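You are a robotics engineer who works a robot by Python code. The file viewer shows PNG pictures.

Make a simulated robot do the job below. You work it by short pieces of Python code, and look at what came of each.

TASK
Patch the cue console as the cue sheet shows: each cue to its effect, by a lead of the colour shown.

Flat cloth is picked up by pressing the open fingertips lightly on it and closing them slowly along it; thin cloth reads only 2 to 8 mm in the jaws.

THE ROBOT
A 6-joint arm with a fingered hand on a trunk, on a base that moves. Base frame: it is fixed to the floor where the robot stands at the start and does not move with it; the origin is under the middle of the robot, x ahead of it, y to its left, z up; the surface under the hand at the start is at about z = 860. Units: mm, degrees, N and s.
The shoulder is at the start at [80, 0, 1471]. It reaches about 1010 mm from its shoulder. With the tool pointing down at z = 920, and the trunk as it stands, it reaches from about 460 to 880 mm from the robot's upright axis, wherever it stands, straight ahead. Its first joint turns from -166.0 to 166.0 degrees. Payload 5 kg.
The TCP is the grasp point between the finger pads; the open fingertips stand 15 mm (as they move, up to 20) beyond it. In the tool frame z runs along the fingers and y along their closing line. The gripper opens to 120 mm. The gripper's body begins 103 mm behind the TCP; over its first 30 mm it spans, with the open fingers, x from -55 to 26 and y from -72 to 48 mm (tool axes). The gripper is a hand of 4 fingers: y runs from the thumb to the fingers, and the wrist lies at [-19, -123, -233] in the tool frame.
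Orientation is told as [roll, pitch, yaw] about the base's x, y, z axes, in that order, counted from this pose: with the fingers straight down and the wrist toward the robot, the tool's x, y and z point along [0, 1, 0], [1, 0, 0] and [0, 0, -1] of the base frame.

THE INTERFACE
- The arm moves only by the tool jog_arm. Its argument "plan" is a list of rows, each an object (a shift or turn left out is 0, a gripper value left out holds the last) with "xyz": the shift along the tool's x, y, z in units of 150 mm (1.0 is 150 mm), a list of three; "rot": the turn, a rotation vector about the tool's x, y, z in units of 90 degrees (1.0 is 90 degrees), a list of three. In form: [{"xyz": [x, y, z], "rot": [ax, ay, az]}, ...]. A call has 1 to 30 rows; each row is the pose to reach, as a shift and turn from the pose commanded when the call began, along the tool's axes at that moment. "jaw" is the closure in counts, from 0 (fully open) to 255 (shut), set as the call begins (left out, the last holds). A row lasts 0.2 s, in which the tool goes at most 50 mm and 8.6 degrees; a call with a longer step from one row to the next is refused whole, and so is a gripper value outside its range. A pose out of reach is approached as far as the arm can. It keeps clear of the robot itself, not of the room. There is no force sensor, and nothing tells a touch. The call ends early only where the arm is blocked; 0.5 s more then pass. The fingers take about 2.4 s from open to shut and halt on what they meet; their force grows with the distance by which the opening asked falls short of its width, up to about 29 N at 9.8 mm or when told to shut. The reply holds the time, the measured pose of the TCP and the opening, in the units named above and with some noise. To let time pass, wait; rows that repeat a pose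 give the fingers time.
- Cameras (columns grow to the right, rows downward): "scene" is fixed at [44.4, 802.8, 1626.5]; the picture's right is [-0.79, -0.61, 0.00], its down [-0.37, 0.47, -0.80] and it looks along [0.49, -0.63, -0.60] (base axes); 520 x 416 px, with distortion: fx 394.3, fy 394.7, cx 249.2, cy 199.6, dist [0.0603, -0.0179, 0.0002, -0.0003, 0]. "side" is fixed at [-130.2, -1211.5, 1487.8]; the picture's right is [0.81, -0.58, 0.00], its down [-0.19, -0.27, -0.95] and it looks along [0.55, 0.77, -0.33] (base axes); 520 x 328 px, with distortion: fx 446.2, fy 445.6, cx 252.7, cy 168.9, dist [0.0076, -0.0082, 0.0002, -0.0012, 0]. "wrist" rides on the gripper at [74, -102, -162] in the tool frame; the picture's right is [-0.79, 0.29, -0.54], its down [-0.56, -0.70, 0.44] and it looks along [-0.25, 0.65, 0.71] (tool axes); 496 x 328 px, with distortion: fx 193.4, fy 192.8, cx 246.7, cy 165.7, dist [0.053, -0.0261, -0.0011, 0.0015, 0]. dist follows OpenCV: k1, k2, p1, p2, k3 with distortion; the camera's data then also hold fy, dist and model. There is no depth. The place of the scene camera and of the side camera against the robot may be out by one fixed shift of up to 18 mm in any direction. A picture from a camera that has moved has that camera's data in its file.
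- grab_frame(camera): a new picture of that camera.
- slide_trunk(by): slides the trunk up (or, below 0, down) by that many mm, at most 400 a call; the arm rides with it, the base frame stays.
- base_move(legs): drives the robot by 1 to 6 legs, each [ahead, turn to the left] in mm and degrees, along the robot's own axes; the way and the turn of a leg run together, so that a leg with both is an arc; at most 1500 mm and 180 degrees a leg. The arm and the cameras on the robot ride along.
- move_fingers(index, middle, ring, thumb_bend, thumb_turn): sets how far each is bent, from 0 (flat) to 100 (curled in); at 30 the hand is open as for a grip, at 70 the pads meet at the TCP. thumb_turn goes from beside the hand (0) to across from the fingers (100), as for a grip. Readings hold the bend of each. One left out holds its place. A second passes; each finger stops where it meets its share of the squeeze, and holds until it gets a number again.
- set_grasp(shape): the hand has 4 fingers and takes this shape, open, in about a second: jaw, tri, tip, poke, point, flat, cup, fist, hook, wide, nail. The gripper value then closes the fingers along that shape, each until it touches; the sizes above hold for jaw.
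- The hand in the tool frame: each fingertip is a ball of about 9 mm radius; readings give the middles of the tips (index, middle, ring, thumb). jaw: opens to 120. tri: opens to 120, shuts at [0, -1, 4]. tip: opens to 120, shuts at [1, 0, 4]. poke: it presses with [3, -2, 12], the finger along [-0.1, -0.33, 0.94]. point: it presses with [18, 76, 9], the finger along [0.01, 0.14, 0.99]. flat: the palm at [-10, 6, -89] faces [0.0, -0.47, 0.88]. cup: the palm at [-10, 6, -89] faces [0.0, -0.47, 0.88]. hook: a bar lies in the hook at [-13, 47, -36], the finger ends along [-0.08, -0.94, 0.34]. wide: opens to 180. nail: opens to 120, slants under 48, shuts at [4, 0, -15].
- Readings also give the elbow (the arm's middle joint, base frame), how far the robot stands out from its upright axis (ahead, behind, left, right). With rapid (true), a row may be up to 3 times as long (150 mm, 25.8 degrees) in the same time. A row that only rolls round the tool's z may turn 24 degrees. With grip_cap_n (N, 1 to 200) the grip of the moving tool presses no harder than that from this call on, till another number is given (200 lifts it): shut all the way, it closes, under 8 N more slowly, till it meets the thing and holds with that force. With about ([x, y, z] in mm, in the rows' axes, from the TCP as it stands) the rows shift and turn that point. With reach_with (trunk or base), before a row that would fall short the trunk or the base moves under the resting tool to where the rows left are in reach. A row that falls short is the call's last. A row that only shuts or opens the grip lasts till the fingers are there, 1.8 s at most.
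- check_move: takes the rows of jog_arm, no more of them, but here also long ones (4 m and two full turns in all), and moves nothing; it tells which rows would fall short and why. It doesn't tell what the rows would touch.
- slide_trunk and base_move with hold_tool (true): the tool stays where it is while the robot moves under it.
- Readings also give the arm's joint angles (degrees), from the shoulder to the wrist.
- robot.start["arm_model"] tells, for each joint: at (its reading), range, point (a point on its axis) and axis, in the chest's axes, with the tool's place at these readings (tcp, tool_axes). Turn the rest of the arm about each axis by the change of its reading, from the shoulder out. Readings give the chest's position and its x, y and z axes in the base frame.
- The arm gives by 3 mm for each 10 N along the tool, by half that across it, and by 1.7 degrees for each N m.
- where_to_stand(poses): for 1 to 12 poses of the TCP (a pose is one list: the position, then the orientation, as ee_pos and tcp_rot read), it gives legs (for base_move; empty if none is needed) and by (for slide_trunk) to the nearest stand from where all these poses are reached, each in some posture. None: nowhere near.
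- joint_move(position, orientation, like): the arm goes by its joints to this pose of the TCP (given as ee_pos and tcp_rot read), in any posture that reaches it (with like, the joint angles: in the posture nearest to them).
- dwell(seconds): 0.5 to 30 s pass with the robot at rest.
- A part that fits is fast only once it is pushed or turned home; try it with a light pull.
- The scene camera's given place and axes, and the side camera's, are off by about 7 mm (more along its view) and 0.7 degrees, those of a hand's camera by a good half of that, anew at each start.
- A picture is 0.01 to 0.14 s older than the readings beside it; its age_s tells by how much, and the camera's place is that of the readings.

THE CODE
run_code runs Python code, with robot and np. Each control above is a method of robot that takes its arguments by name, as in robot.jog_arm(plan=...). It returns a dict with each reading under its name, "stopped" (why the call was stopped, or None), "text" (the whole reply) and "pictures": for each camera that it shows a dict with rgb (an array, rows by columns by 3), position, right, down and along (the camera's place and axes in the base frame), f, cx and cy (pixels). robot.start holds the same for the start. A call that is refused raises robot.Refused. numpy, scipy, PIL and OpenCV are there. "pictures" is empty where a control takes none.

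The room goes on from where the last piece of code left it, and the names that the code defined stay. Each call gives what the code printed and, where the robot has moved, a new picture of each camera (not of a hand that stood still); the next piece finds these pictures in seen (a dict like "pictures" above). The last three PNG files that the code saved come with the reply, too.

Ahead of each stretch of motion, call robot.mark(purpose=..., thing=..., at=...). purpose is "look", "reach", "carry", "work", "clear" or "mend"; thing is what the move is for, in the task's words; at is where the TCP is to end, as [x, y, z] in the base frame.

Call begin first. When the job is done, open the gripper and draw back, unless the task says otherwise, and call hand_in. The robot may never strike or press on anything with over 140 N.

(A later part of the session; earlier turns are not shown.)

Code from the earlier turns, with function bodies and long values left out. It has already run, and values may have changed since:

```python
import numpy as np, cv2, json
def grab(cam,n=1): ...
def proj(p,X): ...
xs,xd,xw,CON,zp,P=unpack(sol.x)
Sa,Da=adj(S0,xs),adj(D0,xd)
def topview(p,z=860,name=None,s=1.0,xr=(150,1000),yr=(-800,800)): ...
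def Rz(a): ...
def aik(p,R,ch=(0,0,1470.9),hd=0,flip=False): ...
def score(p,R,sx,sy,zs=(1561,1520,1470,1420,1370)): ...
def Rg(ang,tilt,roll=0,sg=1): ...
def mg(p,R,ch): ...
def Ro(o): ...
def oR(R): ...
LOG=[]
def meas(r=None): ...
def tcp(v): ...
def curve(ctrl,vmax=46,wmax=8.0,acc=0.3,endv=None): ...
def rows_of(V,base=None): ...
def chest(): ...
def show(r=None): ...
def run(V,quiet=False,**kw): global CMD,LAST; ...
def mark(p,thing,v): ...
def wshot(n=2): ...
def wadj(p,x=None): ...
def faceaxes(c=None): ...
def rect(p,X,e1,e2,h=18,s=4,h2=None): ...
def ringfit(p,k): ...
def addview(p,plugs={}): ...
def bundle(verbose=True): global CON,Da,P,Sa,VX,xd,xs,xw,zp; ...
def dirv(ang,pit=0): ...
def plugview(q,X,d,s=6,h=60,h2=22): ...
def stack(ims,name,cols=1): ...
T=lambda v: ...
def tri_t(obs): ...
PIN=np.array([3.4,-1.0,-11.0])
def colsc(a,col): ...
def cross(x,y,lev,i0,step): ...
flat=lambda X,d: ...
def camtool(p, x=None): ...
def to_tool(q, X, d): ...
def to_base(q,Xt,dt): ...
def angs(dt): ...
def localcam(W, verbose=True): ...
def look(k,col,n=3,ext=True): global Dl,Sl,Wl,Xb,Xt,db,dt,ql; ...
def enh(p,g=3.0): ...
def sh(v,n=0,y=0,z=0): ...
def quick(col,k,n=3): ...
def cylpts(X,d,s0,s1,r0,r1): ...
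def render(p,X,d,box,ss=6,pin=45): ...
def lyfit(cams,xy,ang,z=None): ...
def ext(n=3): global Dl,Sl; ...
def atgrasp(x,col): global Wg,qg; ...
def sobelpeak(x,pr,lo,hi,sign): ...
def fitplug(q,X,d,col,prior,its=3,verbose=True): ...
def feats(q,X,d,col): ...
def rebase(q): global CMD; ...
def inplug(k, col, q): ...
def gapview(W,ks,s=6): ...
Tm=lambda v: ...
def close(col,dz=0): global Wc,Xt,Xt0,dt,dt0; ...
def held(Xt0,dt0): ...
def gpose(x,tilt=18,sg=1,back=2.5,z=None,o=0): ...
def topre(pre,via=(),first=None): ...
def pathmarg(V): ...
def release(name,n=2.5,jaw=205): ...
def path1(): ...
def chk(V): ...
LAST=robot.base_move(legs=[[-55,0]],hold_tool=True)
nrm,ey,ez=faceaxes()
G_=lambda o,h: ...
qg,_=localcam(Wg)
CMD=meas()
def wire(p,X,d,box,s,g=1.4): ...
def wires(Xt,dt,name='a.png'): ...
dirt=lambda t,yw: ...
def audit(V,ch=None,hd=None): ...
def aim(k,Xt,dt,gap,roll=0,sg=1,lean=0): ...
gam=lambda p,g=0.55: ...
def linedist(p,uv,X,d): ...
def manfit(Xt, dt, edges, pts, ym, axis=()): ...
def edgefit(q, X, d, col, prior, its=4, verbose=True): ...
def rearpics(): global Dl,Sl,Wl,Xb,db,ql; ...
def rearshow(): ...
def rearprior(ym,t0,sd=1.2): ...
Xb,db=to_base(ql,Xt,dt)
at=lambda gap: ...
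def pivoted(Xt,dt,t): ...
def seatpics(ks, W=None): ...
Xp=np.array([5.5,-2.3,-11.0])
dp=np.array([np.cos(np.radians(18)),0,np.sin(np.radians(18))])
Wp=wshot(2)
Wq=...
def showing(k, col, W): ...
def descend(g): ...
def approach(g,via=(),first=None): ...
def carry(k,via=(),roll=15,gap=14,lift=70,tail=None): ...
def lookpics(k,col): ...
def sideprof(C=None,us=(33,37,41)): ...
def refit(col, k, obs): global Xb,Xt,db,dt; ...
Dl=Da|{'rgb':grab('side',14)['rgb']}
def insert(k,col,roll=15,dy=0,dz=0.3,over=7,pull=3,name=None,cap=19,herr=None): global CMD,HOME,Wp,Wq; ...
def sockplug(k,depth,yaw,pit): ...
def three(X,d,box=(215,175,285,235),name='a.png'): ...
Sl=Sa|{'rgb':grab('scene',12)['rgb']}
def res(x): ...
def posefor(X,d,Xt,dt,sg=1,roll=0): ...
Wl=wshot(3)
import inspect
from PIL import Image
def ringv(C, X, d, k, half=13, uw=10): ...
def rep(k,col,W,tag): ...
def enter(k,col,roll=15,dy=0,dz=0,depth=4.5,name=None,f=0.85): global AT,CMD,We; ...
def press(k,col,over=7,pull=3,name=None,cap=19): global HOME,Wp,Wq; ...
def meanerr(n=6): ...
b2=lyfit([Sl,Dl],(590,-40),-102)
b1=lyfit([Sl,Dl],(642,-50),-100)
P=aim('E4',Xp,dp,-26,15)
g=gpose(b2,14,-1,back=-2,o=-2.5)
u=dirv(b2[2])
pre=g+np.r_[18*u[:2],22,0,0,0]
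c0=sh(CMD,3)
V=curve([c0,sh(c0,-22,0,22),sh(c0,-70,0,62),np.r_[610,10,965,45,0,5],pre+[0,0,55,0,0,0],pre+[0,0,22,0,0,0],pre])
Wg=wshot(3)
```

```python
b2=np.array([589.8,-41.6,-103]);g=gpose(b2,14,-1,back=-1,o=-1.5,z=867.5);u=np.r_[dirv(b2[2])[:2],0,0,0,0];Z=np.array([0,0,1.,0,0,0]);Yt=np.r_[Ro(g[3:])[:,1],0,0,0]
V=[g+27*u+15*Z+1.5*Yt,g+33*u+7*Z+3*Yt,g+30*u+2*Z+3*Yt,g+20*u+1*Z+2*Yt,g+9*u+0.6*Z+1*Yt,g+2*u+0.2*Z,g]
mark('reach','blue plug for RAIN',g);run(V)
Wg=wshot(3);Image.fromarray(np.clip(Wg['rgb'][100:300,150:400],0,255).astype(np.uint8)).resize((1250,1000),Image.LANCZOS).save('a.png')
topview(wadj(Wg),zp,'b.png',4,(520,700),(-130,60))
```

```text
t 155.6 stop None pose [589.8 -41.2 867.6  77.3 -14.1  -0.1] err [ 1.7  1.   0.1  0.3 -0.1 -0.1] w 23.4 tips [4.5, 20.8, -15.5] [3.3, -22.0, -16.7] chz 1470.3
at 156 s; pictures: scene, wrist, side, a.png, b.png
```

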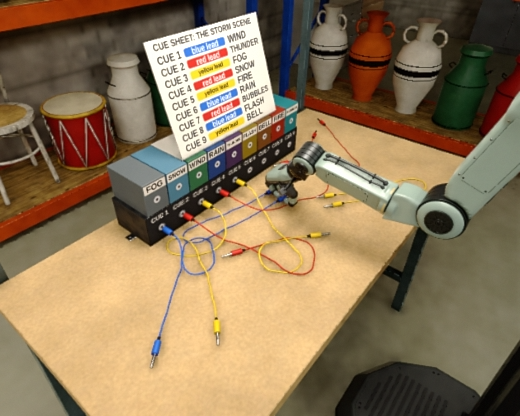

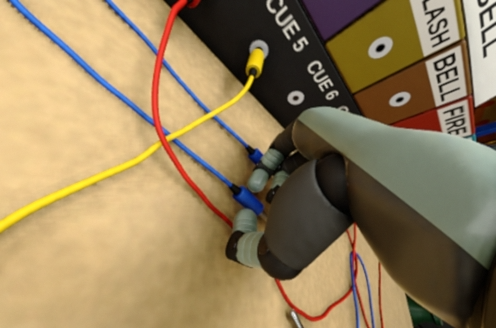

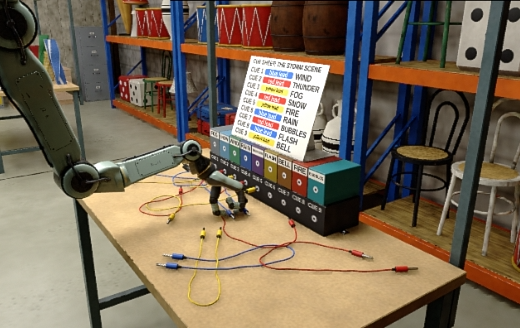

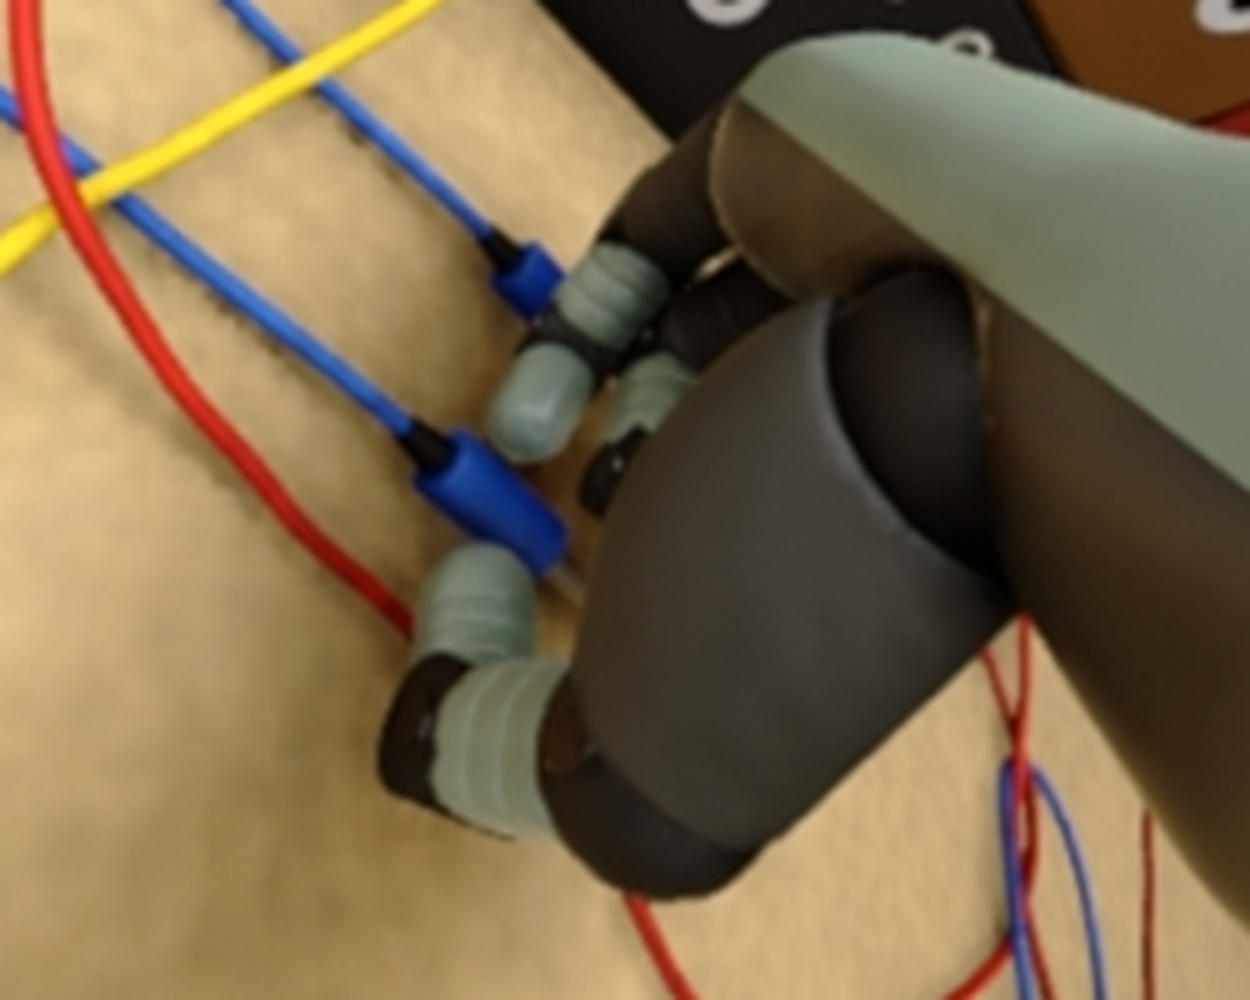

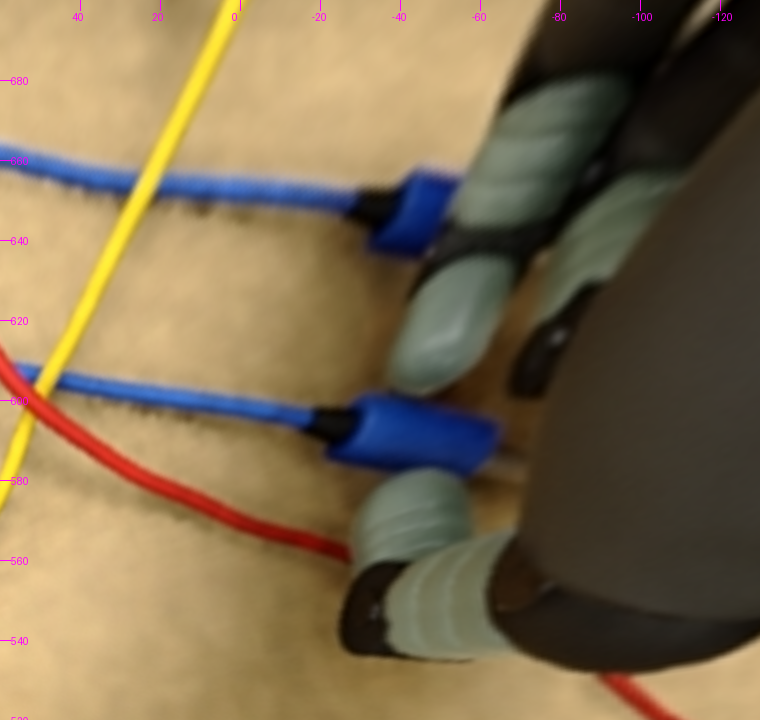

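```python
mark('reach','blue plug for RAIN',CMD)
r=run([CMD],jaw=255,grip_cap_n=5);g=CMD.copy();z0=g[2]
L=np.r_[586,-143,z0+0.3,188,-14,0]
V=np.r_[[g+6*Z,g+12*Z],curve([g+12*Z,np.r_[580,-75,z0+20,80,-14,0],np.r_[562,-135,z0+20,110,-14,0],np.r_[556,-172,z0+16,155,-14,0],np.r_[574,-158,z0+12,182,-14,0],L+6*Z],vmax=30),[L+2*Z,L]]
print(audit(V))
if 4<r['gripper_width']<12:
    mark('carry','blue plug for RAIN, laid down turned for a new grip',L);run(V)
Wg=wshot(2);topview(wadj(Wg),zp,'b.png',3,(460,700),(-230,40))
```

```text
t 157.1 stop None pose [589.6 -41.3 867.6  77.3 -14.   -0.1] err [ 1.5  1.   0.1  0.3  0.  -0.1] w 8.1 tips [5.3, 11.1, -13.3] [3.0, -17.0, -16.9] chz 1470.3
rows 21 margin 19 bend 46 step 13 elbow x 168 (>15) z 1072 gap 99 qend [  26.   37.   46.   37.  -95. -130.]
t 161.6 stop None pose [ 586.3 -143.4  870.2  188.2  -14.    -0.1] err [ 0.3 -0.4  2.4  0.2 -0.  -0.1] w 8.4 tips [6.0, 10.8, -15.1] [3.0, -17.0, -16.9] chz 1471.2
at 162 s; pictures: scene, wrist, side, b.png
```

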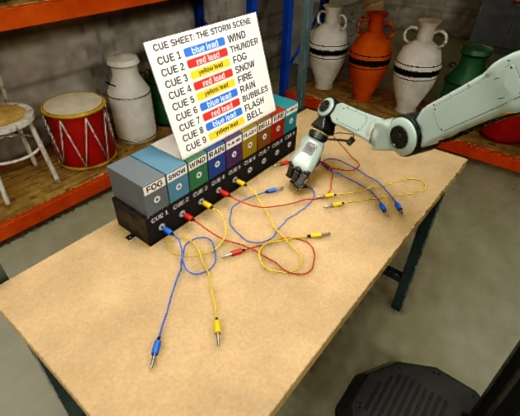

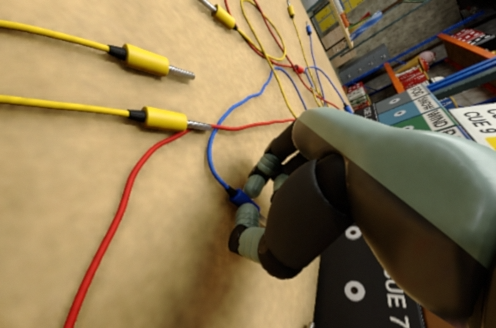

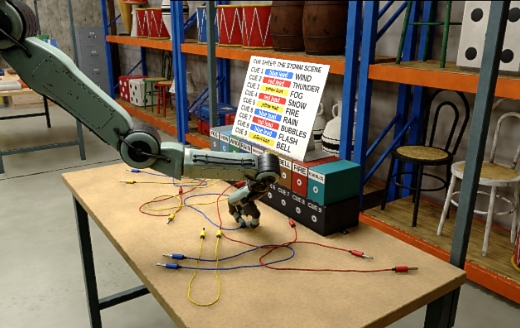

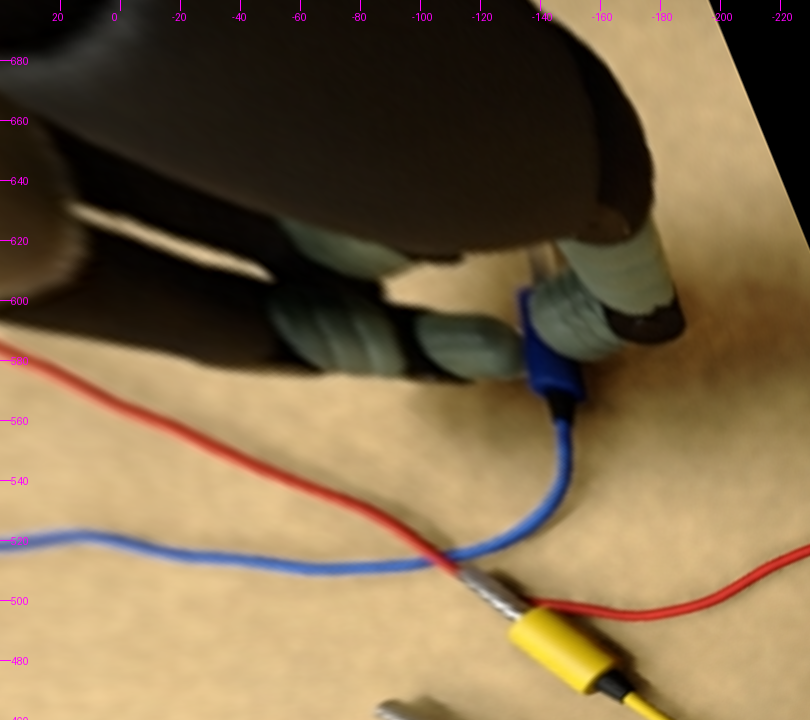

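```python
L=CMD.copy();pre=gpose([583,-150,-12],18,1)+26*Z
V=np.r_[[L+8*Z],curve([L+8*Z,L+40*Z,np.r_[575,-143,935,150,-10,0],np.r_[580,-145,935,85,0,0],np.r_[580,-148,930,20,14,0],pre+18*Z,pre],wmax=8.3)];print(audit(V))
mark('clear','blue plug for RAIN',L+40*Z);run([L,L],jaw=203,quiet=True)
mark('reach','blue plug for RAIN, new grip',pre-26*Z);run(V)
Wg=wshot(2);topview(wadj(Wg),zp,'b.png',3,(460,700),(-260,40))
```

```text
rows 28 margin 17 bend 48 step 10 elbow x 183 (>15) z 1076 gap 102 qend [  1.  16.  81. -40. -88. 105.]
t 169.3 stop None pose [ 583.2 -147.2  892.2  -11.9   18.3    0.2] err [ 2.6  2.3 -0.4  0.1  0.3  0.2] w 25.6 tips [3.9, 21.3, -14.1] [2.5, -22.9, -16.6] chz 1470.7
at 169 s; pictures: scene, wrist, side, b.png
```

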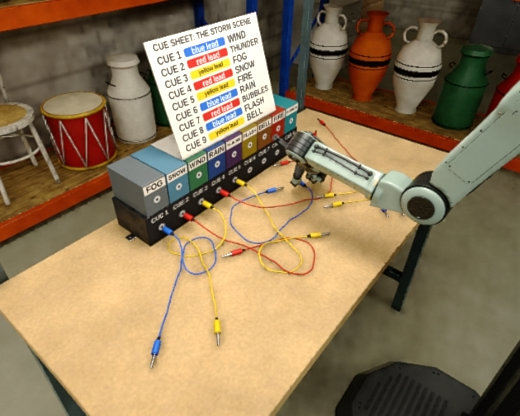

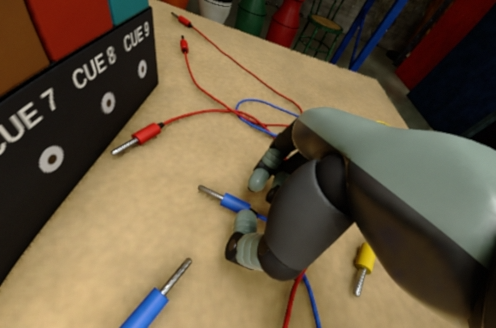

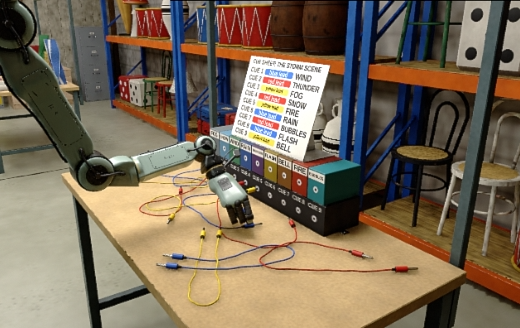

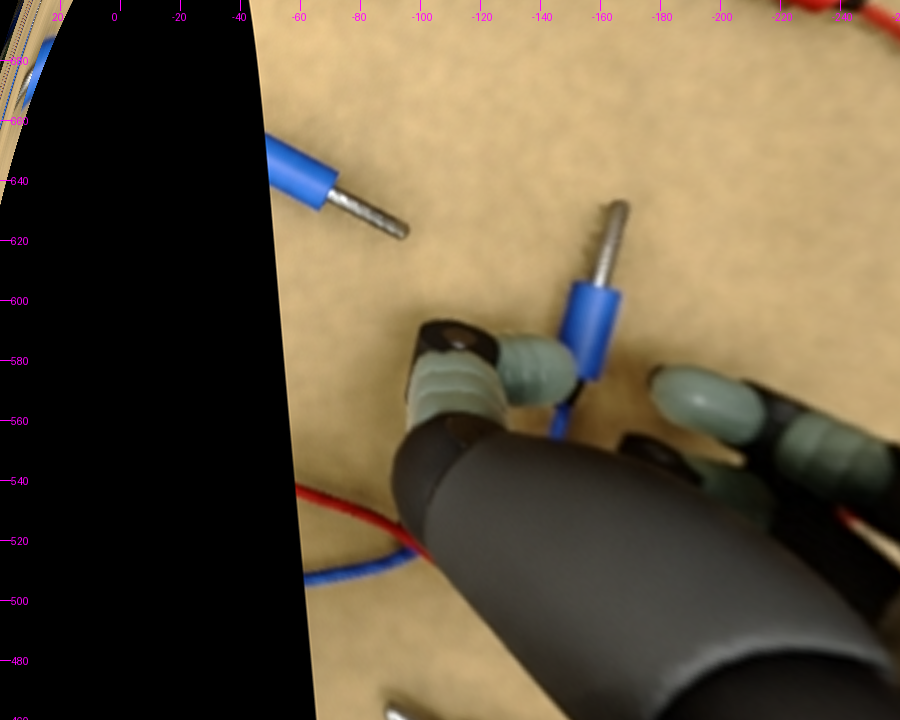

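```python
def hdg(d): return np.degrees(np.arctan2(d[1],d[0]))
def down(x,col,o=0,back=2.5,tilt=18,f=0.8,name='plug',z=None):
    global CMD
    Xf,df,Xt_,dt_=atgrasp(x,col);he=to_base(qg,PIN,nrm)[0]-CMD[:3];print(' hand err',he.round(1))
    CMD=CMD+np.r_[he*f,0,0,0];x=np.r_[Xf[:2],hdg(df)];g=gpose(x,tilt,1,back,z,o)
    g[3]+=360*round((CMD[3]-g[3])/360)
    n=max(2,int(np.ceil(abs(g[3]-CMD[3])/6)));h0=CMD[2]-g[2]
    V=[CMD+(g+13*Z-CMD)*(i+1)/n for i in range(n)]+[g+7*Z,g+2.5*Z,g]
    mark('reach',name,g);run(V);return x
x=down([590,-155,-15],'b',name='blue plug for RAIN')
Xf,df,Xt,dt=atgrasp(x,'b');stack([plugview(qg,Xf,df,s=7,h=60,h2=35)],'a.png')
```

```text
sockets ['C7', 'C8', 'C9'] shift [-0.66 -0.24  0.96  0.03 -0.02  0.04] cost 0.9
 fit cost 2.9 pin n=9 rms 0.16 body n=3 w 13.5 tip 45.2 front 15.8 rear -15.9
 plug [ 589.39 -153.86  867.17] ang -14.7 in tool [ 4.44  3.39 15.15] [18.2   2.82]
 hand err [ 0.8  1.8 -0.9]
t 170.7 stop None pose [ 586.5 -155.2  866.2  -14.3   18.4    0.2] err [-0.5 -2.  -0.4  0.4  0.4  0.2] w 25.6 tips [3.9, 21.3, -14.1] [2.5, -22.9, -16.6] chz 1470.7
 sockets ['C8', 'C9'] shift [ 0.42  0.28  0.73  0.02 -0.   -0.03] cost 0.9
 fit cost 2.0 pin n=3 rms 0.28 body n=3 w 13.7 tip 45.7 front 15.6 rear -16.6
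 plug [ 588.86 -153.31  867.17] ang -14.7 in tool [  5.97  -2.25 -10.81] [18.16  0.39]
at 171 s; pictures: scene, wrist, side, a.png
```

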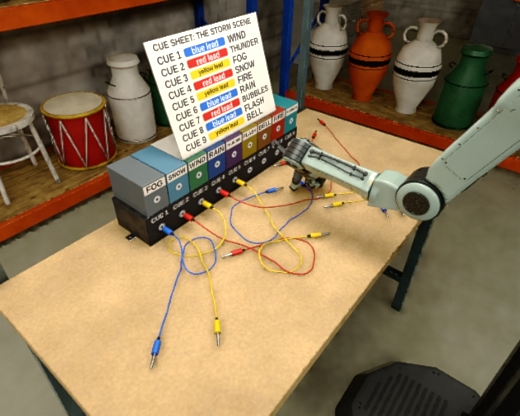

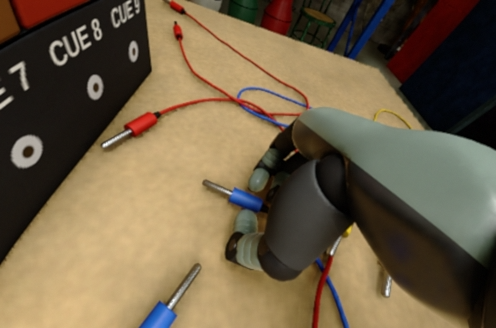

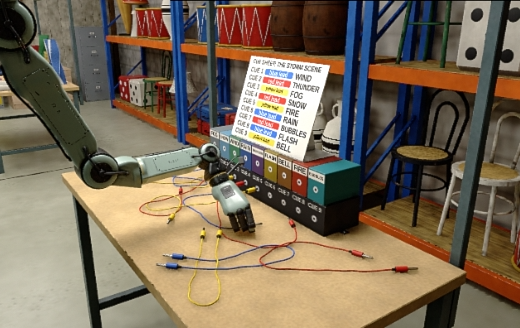

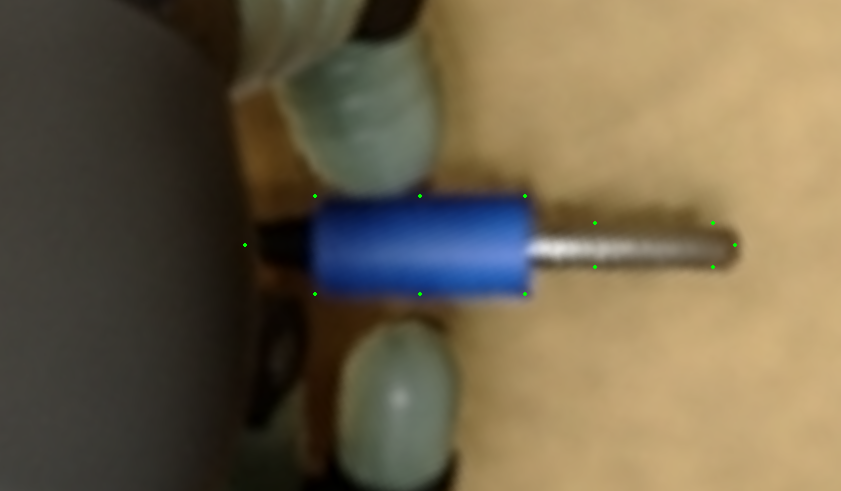

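```python
mark('reach','blue plug for RAIN',CMD);w=close('b')
V,pi=carry('E4',via=[np.r_[590,-90,1000,-8,18,6]],lift=60,tail=[sh(aim('E4',Xt,dt,31,15),-55,-25,10),sh(aim('E4',Xt,dt,31,15),-20,0,1)]);print(audit(V))
if 4<w<12:
    mark('carry','blue plug to RAIN',pi);run(V[:2],grip_cap_n=8,quiet=True) if False else None
    run(V,grip_cap_n=12);lookpics('E4','b');sideprof()
```

```text
fit cost 0.6 pin n=2 rms 0.04 body n=3 w 13.7 tip 45.7 front 15.6 rear -17.2
 closed w 12.3 [4.7, 13.4, -14.7] [2.7, -16.8, -16.5] in tool [  5.62  -2.17 -10.91] [18.2  -1.41] ym -2.6 hz 11.9/12.1
rows 16 margin 8 bend 75 step 6 elbow x 243 (>15) z 1096 gap 58 qend [ -15.   34.   75.  -27. -100.  109.]
at 172 s; pictures: scene, wrist, side
```

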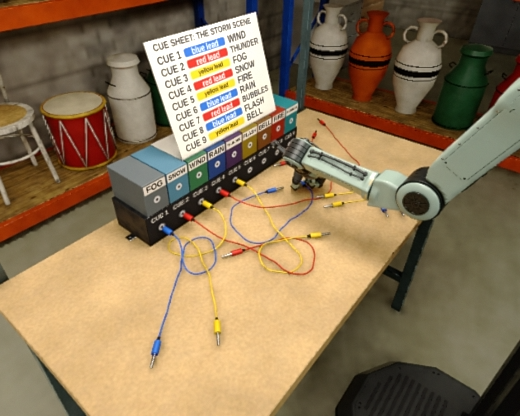

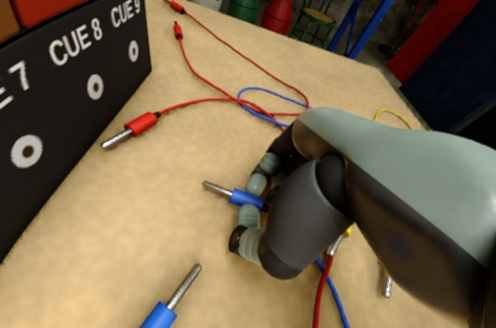

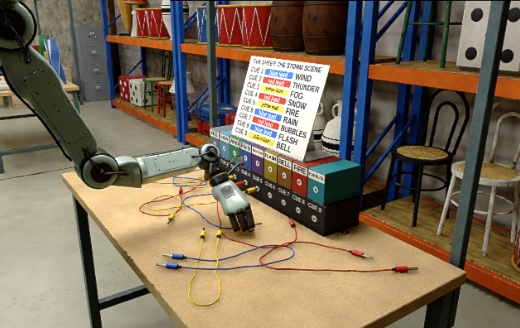

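```python
for i,(c,r) in enumerate(LOG):
    if i and 'fingertips' in r and LOG[i-1][1].get('gripper_width',0)>18 and r['gripper_width']<16:
        for c,r in LOG[i:i+2]: print(i,c.round(1),np.round(r['fingertips'][0],1),np.round(r['fingertips'][3],1),r['gripper_width'])
W=wshot(3);stack([plugview(enh(camtool(W),1.3),Xt,dt,s=9,h=55,h2=30),plugview(enh(camtool(Wl),1.3),Xt,dt,s=9,h=55,h2=30)],'a.png')
```

```text
2 [538.8 235.7 872.5  37.6  30.    0. ] [ 1.2 13.6  5. ] [  0.2 -14.7   3.8] 10.7
2 [672.6 242.2 909.3  -1.1  30.    0. ] [4.5 7.  4.3] [ 0.2 -5.8  1.9] 0.1
6 [507.7 277.6 867.5  38.4  18.    0. ] [  4.8  11.1 -14.9] [  3.  -18.  -17.2] 10.1
6 [507.7 277.6 907.5  38.4  18.    0. ] [  4.7  10.6 -14.1] [  2.4 -17.1 -17. ] 7.7
13 [722.1 238.2 902.4  -4.5  19.2  15. ] [  5.    9.2 -15.1] [  2.  -17.3 -17.3] 6.2
13 [715.6 238.3 902.4  -4.5  19.2  15. ] [  5.8  12.5 -14.6] [  2.4 -19.7 -17.2] 13.7
16 [424.8 401.9 867.3 176.   18.    0. ] [  4.8  12.1 -13.4] [  2.9 -17.1 -17.2] 8.5
16 [674.5 163.1 902.   -4.4  17.   14.9] [  4.7  10.9 -14.5] [  2.9 -17.1 -17.2] 6.1
25 [450.1 517.6 866.5 122.6  18.    0. ] [  6.   11.2 -15.6] [  3.6 -16.6 -16.3] 8.4
25 [676.2 314.6 903.   -6.4  15.8  24.8] [  4.6  10.9 -13.9] [  2.8 -16.3 -17.5] 6.9
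32 [360.   42.2 867.   90.1 -38.    0. ] [  5.4  12.8 -15.6] [  2.8 -16.9 -17.1] 10.0
32 [667.3  15.9 904.6 178.9 -38.   12. ] [  5.5  12.9 -15.4] [  2.8 -16.9 -17.1] 9.1
37 [683.4  -0.3 866.3 154.9 -20.    0. ] [  5.8  11.6 -14.9] [  1.7 -16.7 -17.4] 9.9
37 [687.1  15.5 902.8 180.4 -19.5  10. ] [  4.9  12.4 -13.9] [  2.3 -16.7 -17.1] 7.5
47 [720.1  12.3 902.6  -1.1  18.   15. ] [  7.5   9.7 -13.9] [  2.  -16.2 -17.4] 5.6
47 [711.1  12.5 902.6  -1.1  18.   15. ] [  4.8  10.4 -13.4] [  4.9 -16.4 -16.4] 5.3
52 [ 590.7 -207.8  866.6   63.3   18.     0. ] [  5.1  11.6 -14.8] [  2.5 -18.8 -17. ] 10.4
52 [682.2  86.6 902.3  -6.1  16.7  14.9] [  5.2  11.4 -15.7] [  3.2 -16.2 -16.9] 7.9
59 [560.2 108.5 866.3  72.3  17.    0. ] [  4.6  11.  -13.9] [  2.7 -16.7 -16.9] 8.6
59 [681.6  86.9 903.5  -9.3  14.6  14.6] [  4.6  11.  -13.9] [  3.5 -15.8 -16.4] 6.2
71 [588.1 -42.2 867.5  77.  -14.    0. ] [  5.3  11.1 -13.3] [  3.  -17.  -16.9] 8.1
71 [ 586.  -143.   867.8  188.   -14.     0. ] [  6.   10.8 -15.1] [  3.  -17.  -16.9] 8.4
76 [ 587.  -153.2  866.6  -14.7   18.     0. ] [  4.7  13.4 -14.7] [  2.7 -16.8 -16.5] 12.3
at 172 s; pictures: a.png
```

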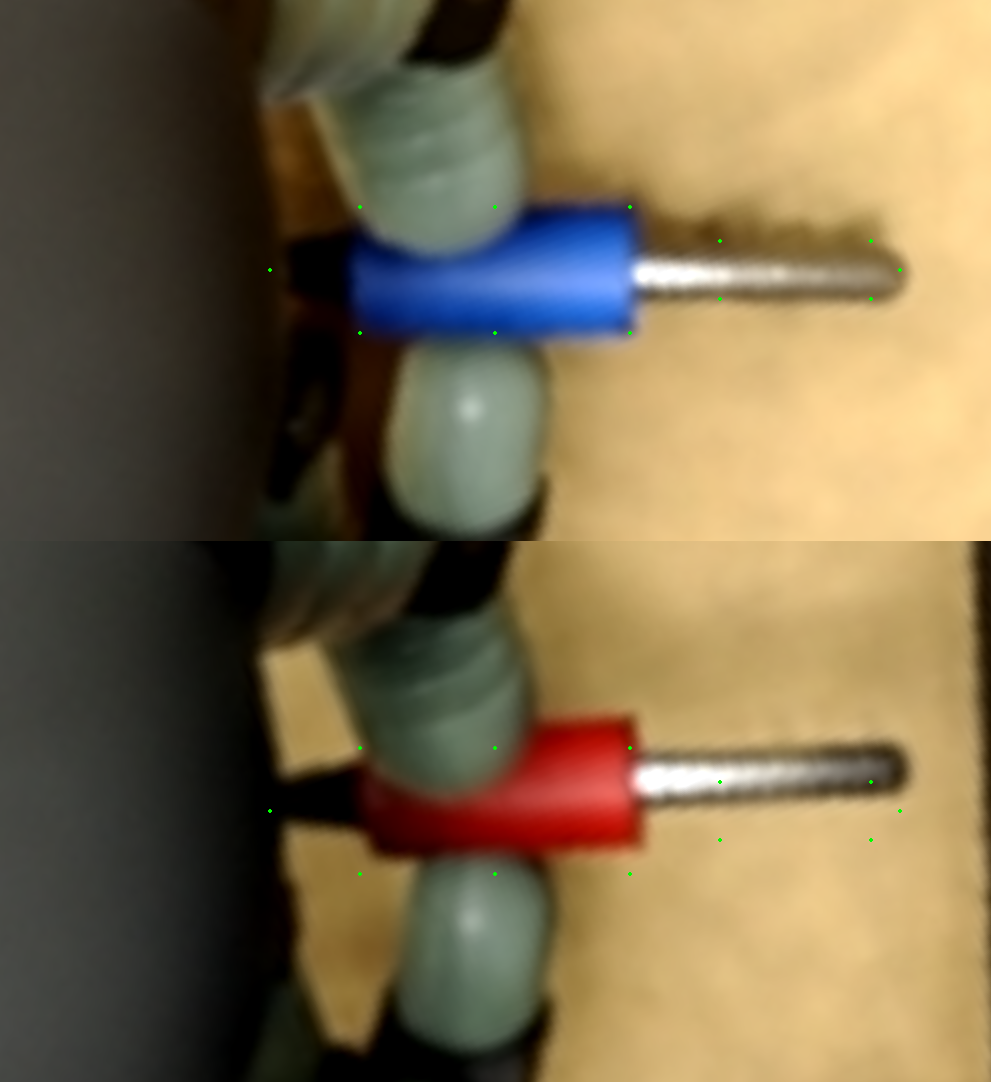

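```python
mark('carry','blue plug to RAIN',pi);run(V,grip_cap_n=11);lookpics('E4','b');sideprof()
```

```text
t 175.6 stop None pose [682.5  86.  997.1  -2.4  17.9  15.1] err [ 0.1 -2.6 -0.9  0.2  0.1  0.1] w 9.1 tips [5.9, 11.5, -15.4] [2.8, -15.7, -17.3] chz 1470.7
 sockets ['E3', 'E4'] shift [ 1.79  1.77  1.68 -0.01  0.02 -0.02] cost 3.2
 fit cost 5.9 pin n=11 rms 0.06 body n=3 w 14.0 tip 48.3 front 15.5 rear -16.6
 in hand [  5.78  -2.8  -10.84] [18.17 -1.87] tip rel socket (n,y,z) [-14.2   -1.45  -0.97] yaw,pitch [0.59 0.17]
 hand err [-0.4 -2.5 -1.3]
 v    [-9 -8 -7 -6 -5 -4 -3 -2 -1  0  1  2  3  4  5  6  7  8  9]
 u=33 [24 24 24 24 25 26 26 26 25 26 28 31 33 31 29 26 21 18 15]
 u=37 [44 43 45 50 56 61 61 60 57 54 53 55 57 56 55 53 51 50 50]
 u=41 [65 66 68 71 74 75 75 74 72 70 68 68 68 68 68 68 68 69 69]
at 176 s; pictures: scene, wrist, side, a.png
```

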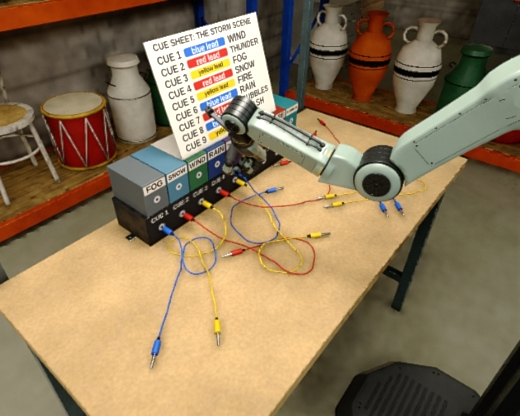

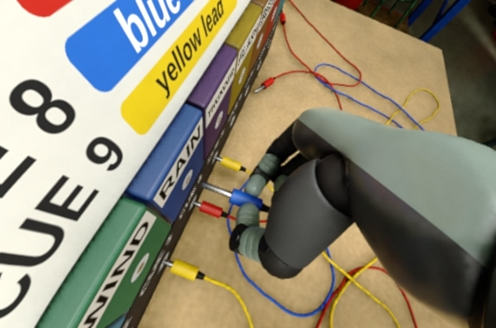

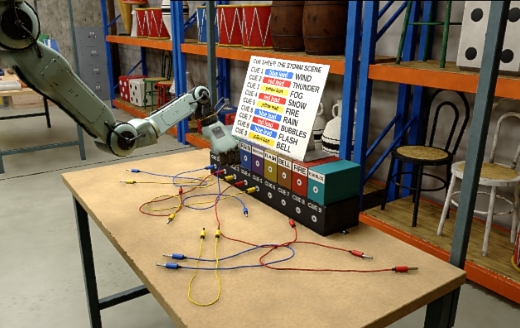

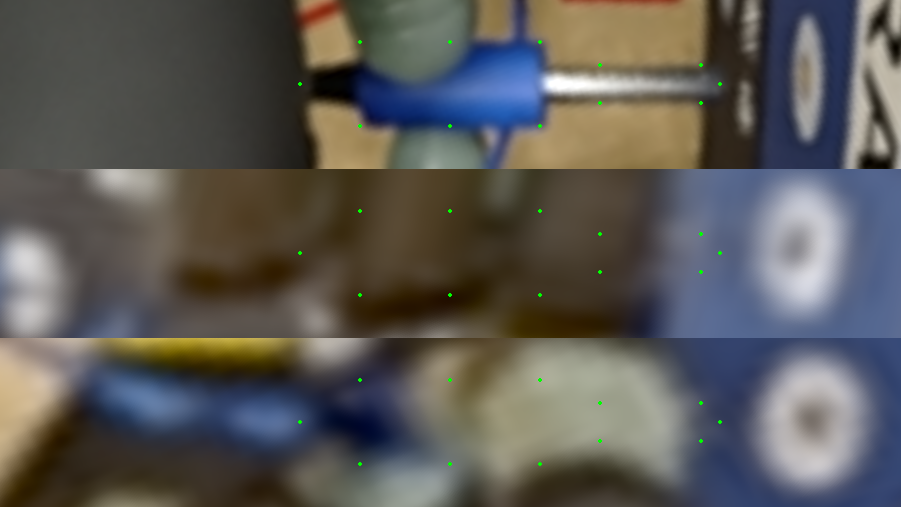

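```python
Dl=Da|{'rgb':grab('side',16)['rgb']};Sl=Sa|{'rgb':grab('scene',8)['rgb']}
e2=np.cross(Xb-Dl['position'],db);e2/=np.linalg.norm(e2);a,_=rect(Dl,Xb,db,e2,60,1,10)
print(' v   ',np.arange(-10,11))
for u in (36,38,40,42,44,46,48): print(u,'L  ',a[:,60+u].mean(1).round().astype(int));print('   B-R',(a[:,60+u,2]-a[:,60+u,0]).round().astype(int))
a,_=rect(Dl,Xb+42*db,db,e2,28,16,16);a=(a-20)*2.6
Image.fromarray(np.clip(a,0,255).astype(np.uint8)).save('a.png')
uv=proj(Dl,Xb+42*db)[0];x0,y0=uv.round().astype(int);Image.fromarray(np.clip(Dl['rgb'][y0-10:y0+10,x0-14:x0+14]*2,0,255).astype(np.uint8)).resize((840,600),Image.NEAREST).save('b.png');print(uv)
```

```text
v    [-10  -9  -8  -7  -6  -5  -4  -3  -2  -1   0   1   2   3   4   5   6   7   8   9  10]
36 L   [37 37 37 39 43 47 51 52 51 48 45 46 50 52 51 48 46 43 41 41 41]
   B-R [10 11 11 10  9  9  8  8  8  9  9 11 13 15 18 19 21 23 26 27 28]
38 L   [51 51 51 53 57 62 67 68 67 63 60 59 60 61 61 60 59 59 60 59 61]
   B-R [21 21 22 21 20 19 19 18 17 17 18 19 21 23 25 28 30 33 36 37 39]
40 L   [63 63 63 65 68 72 74 75 73 71 69 67 67 67 67 67 68 68 68 69 69]
   B-R [33 32 32 30 28 27 26 25 24 24 26 28 30 32 35 39 41 43 45 47 48]
42 L   [66 68 69 71 73 75 74 74 72 70 69 68 68 67 67 67 67 68 68 69 69]
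   B-R [41 40 39 38 36 35 34 33 32 32 33 35 37 39 42 45 47 48 50 52 53]
44 L   [66 67 68 68 69 67 66 64 62 62 62 63 64 64 64 64 66 67 68 69 70]
   B-R [48 47 46 44 42 40 38 37 37 37 37 39 41 43 46 49 51 53 55 56 57]
46 L   [63 63 63 64 64 63 61 59 57 57 57 58 58 58 59 60 62 64 65 67 68]
   B-R [51 49 47 46 44 42 40 40 39 39 40 41 44 46 48 50 52 54 55 56 58]
48 L   [63 62 63 64 64 64 62 61 58 57 57 58 60 60 62 63 63 63 64 65 65]
   B-R [51 48 47 45 43 42 40 39 39 39 39 40 41 44 45 47 49 52 53 55 56]
[241.4 158.7]
at 176 s; pictures: a.png, b.png
```

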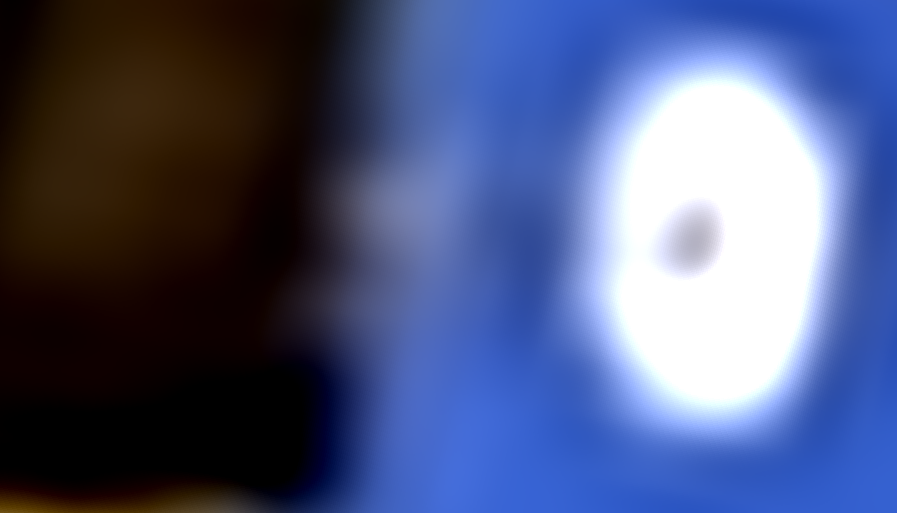

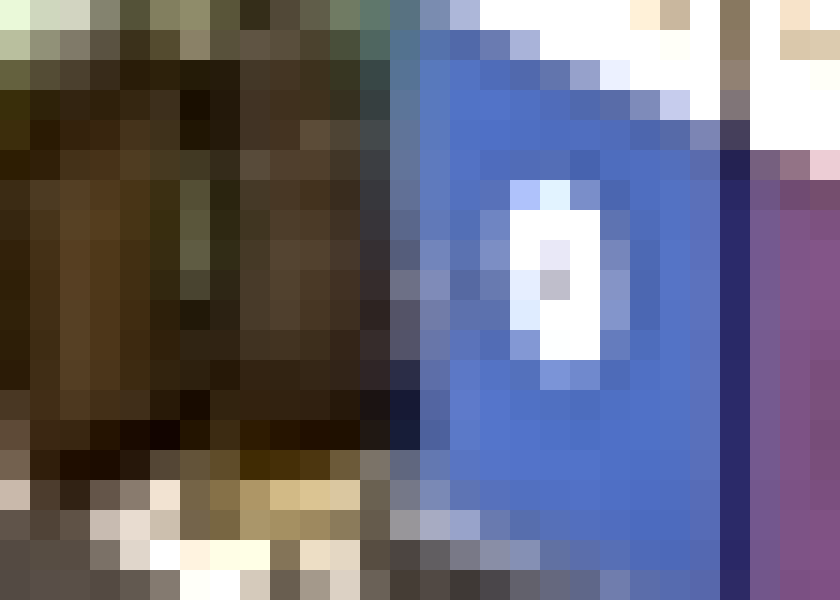

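```python
enter('E4','b',dz=-0.7,name='blue plug into RAIN')
```

```text
rows 1 margin 19 bend 64 step 0 elbow x 362 (>15) z 1184 gap 19 qend [-14.  40.  64. -26. -96. 111.]
t 177.1 stop None pose [700.2  86.2 997.7  -3.   17.8  15. ] err [-0.5 -1.5  0.6  0.1  0.1  0. ] w 9.1 tips [5.9, 11.5, -15.4] [2.8, -15.7, -17.3] chz 1470.7
  entered slip -0.4 side [-0.2 -0.1 -0.1] pin [-0.4 -0.4 -0.4 -0.4] showing 17.7 (hc 23) abs 2.7 load [-1.5  0.1  0.8] w 9.1
at 177 s; pictures: scene, wrist, side, a.png
```

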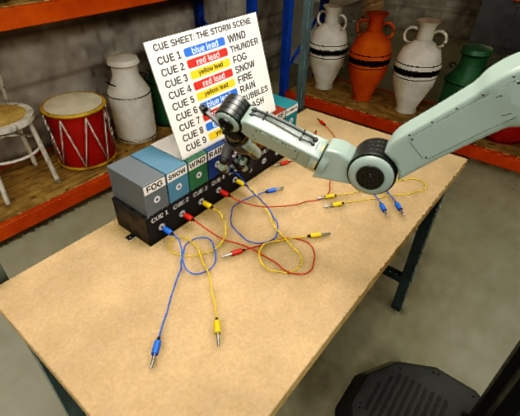

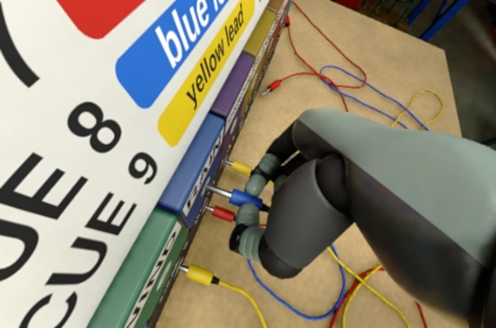

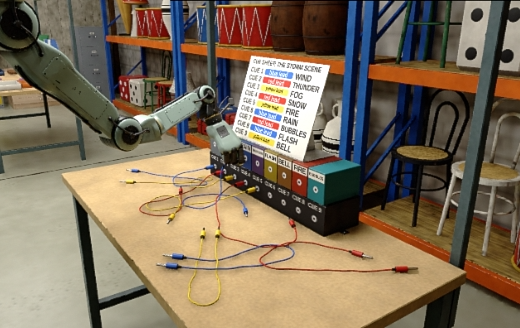

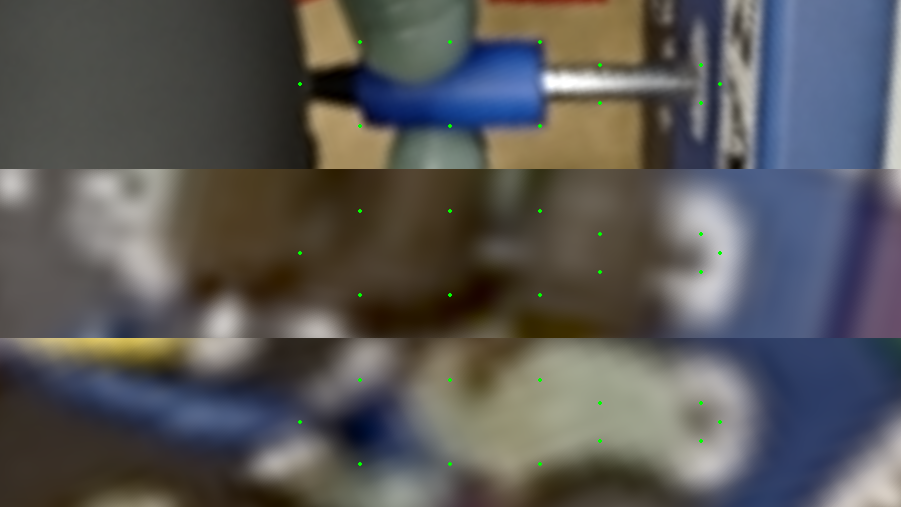

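```python
def depth(k,col,W,refs):
    q=wadj(W);print('  pin showing',k,'%.1f'%inplug(k,col,q)[0],'| latched',[(a,round(float(inplug(a,c,q)[0]),1)) for a,c in refs])
def press(k,col,refs=(),over=9,pull=2.8,name=None,cap=19):
    global Wp,Wq,HOME
    HOME=AT(-17.5);mark('work','press home the '+name,HOME)
    run([AT(g_) for g_ in (-7.5,-11.5,-15.5,-19.5,-17.5-over*0.6,-17.5-over*0.87,-17.5-over)],grip_cap_n=cap);Wp=wshot(2)
    F,s_=rep(k,col,Wp,'pressed');slip=F['front']-15.7;depth(k,col,Wp,refs)
    ok=slip>-5 and inplug(k,col,wadj(Wp))[0]<13.3 and LAST['gripper_width']>3.5
    ks=[k]+[a for a,c in refs[:2]];ims=gapview(Wp,ks,7)
    if ok and pull:
        b=AT(-17.5+pull);mark('work','light pull on the '+name,b)
        run([AT(-20),b],grip_cap_n=12);Wq=wshot(3);rep(k,col,Wq,'pulled');depth(k,col,Wq,refs);ims=[i for p in zip(ims,gapview(Wq,ks,7)) for i in p]
    stack(ims,'a.png',2)
press('E4','b',[('C4','r'),('C5','y'),('C3','y')],name='blue plug in RAIN')
```

```text
t 178.8 stop None pose [714.   88.2 998.5  -3.2  17.6  15. ] err [-8.7  1.   1.4 -0.1 -0.1  0. ] w 8.1 tips [8.5, 12.3, -14.7] [1.4, -13.5, -17.1] chz 1469.9
  pressed slip -2.3 side [0.2 0.3 0.5] pin [-0.2 -0.2] showing 13.1 (hc 6) abs 12.9 load [-7.8  0.3  0.4] w 8.1
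  pin showing E4 12.9 | latched [('C4', 12.3), ('C5', 12.0), ('C3', 11.4)]
t 179.7 stop None pose [711.6  87.6 998.7  -2.7  17.8  15. ] err [0.7 0.2 1.6 0.4 0.1 0. ] w 7.5 tips [6.2, 11.3, -14.4] [3.8, -15.9, -16.4] chz 1471.8
  pulled slip 1.1 side [-0.5 -0.6 -0.6] pin [-0.6 -0.4] showing 12.9 (hc 11) abs 12.8 load [0.7 1.  1.3] w 7.5
  pin showing E4 12.8 | latched [('C4', 12.4), ('C5', 12.3), ('C3', 11.7)]
at 180 s; pictures: scene, wrist, side, a.png
```

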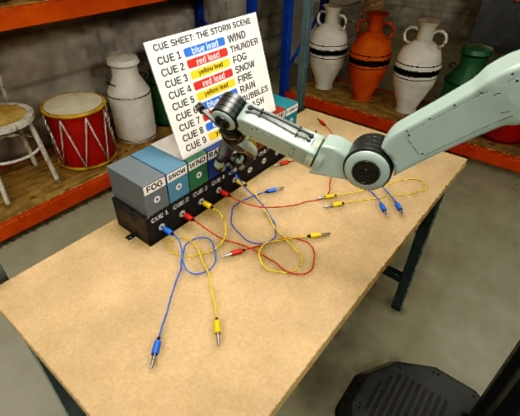

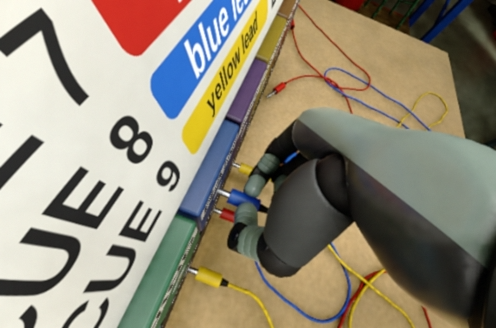

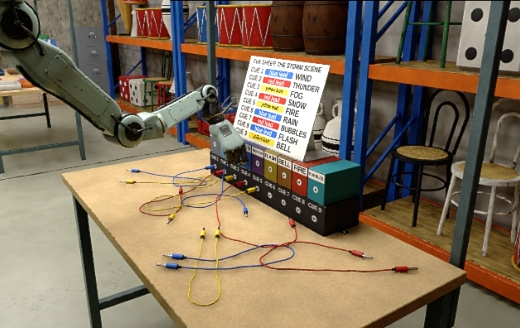

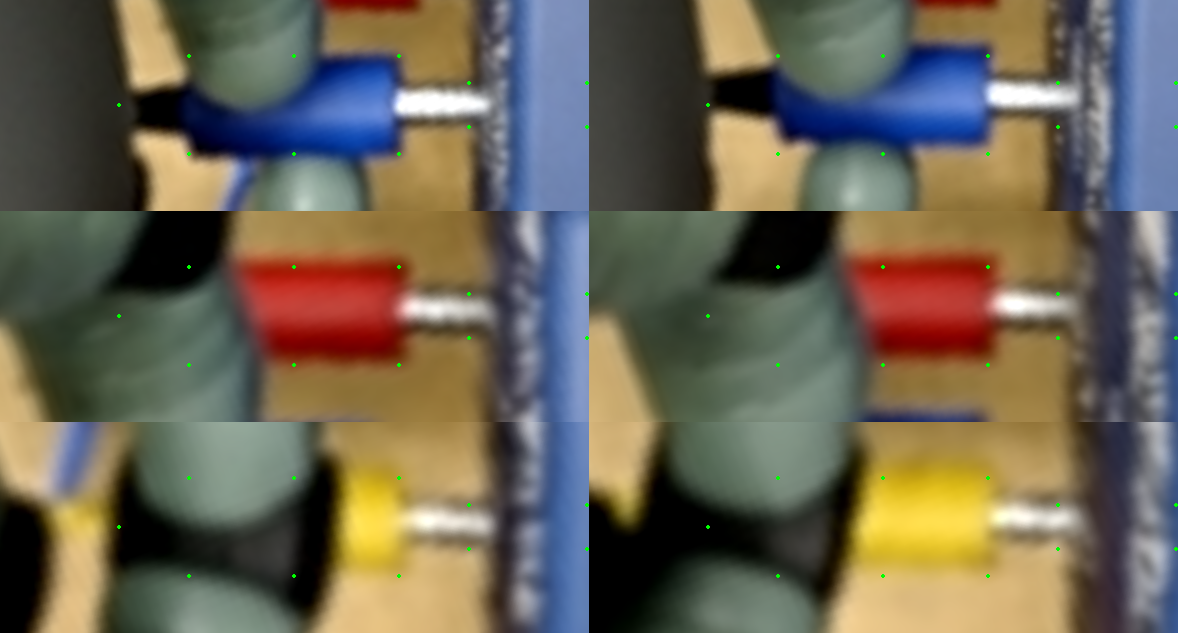

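```python
b=sh(CMD,-1.5);mark('work','light pull on the blue plug in RAIN',b);run([b])
W=wshot(3);rep('E4','b',W,'pulled');depth('E4','b',W,[('C4','r'),('C5','y'),('C3','y')])
ext();topview(Sl,zp-4,'a.png',1.5,(330,800),(-250,620));topview(Dl,zp-4,'b.png',1.5,(330,800),(-400,350))
b1=lyfit([Sl,Dl],(643,-52),-112);print(b1)
```

```text
t 180.2 stop None pose [711.6  87.2 997.6  -2.7  17.8  15. ] err [ 2.2 -0.3  0.5  0.4  0.1  0. ] w 7.6 tips [4.9, 10.8, -15.3] [4.8, -15.9, -17.8] chz 1471.8
  pulled slip 1.4 side [-0.4 -0.6] pin [-0.5 -0.4] showing 13.4 (hc 11) abs 13.4 load [ 1.3 -0.2  1.1] w 7.6
  pin showing E4 13.4 | latched [('C4', 12.9), ('C5', 11.9), ('C3', 11.0)]
[ 643.26  -55.99 -118.44]
at 180 s; pictures: scene, wrist, side, a.png, b.png
```

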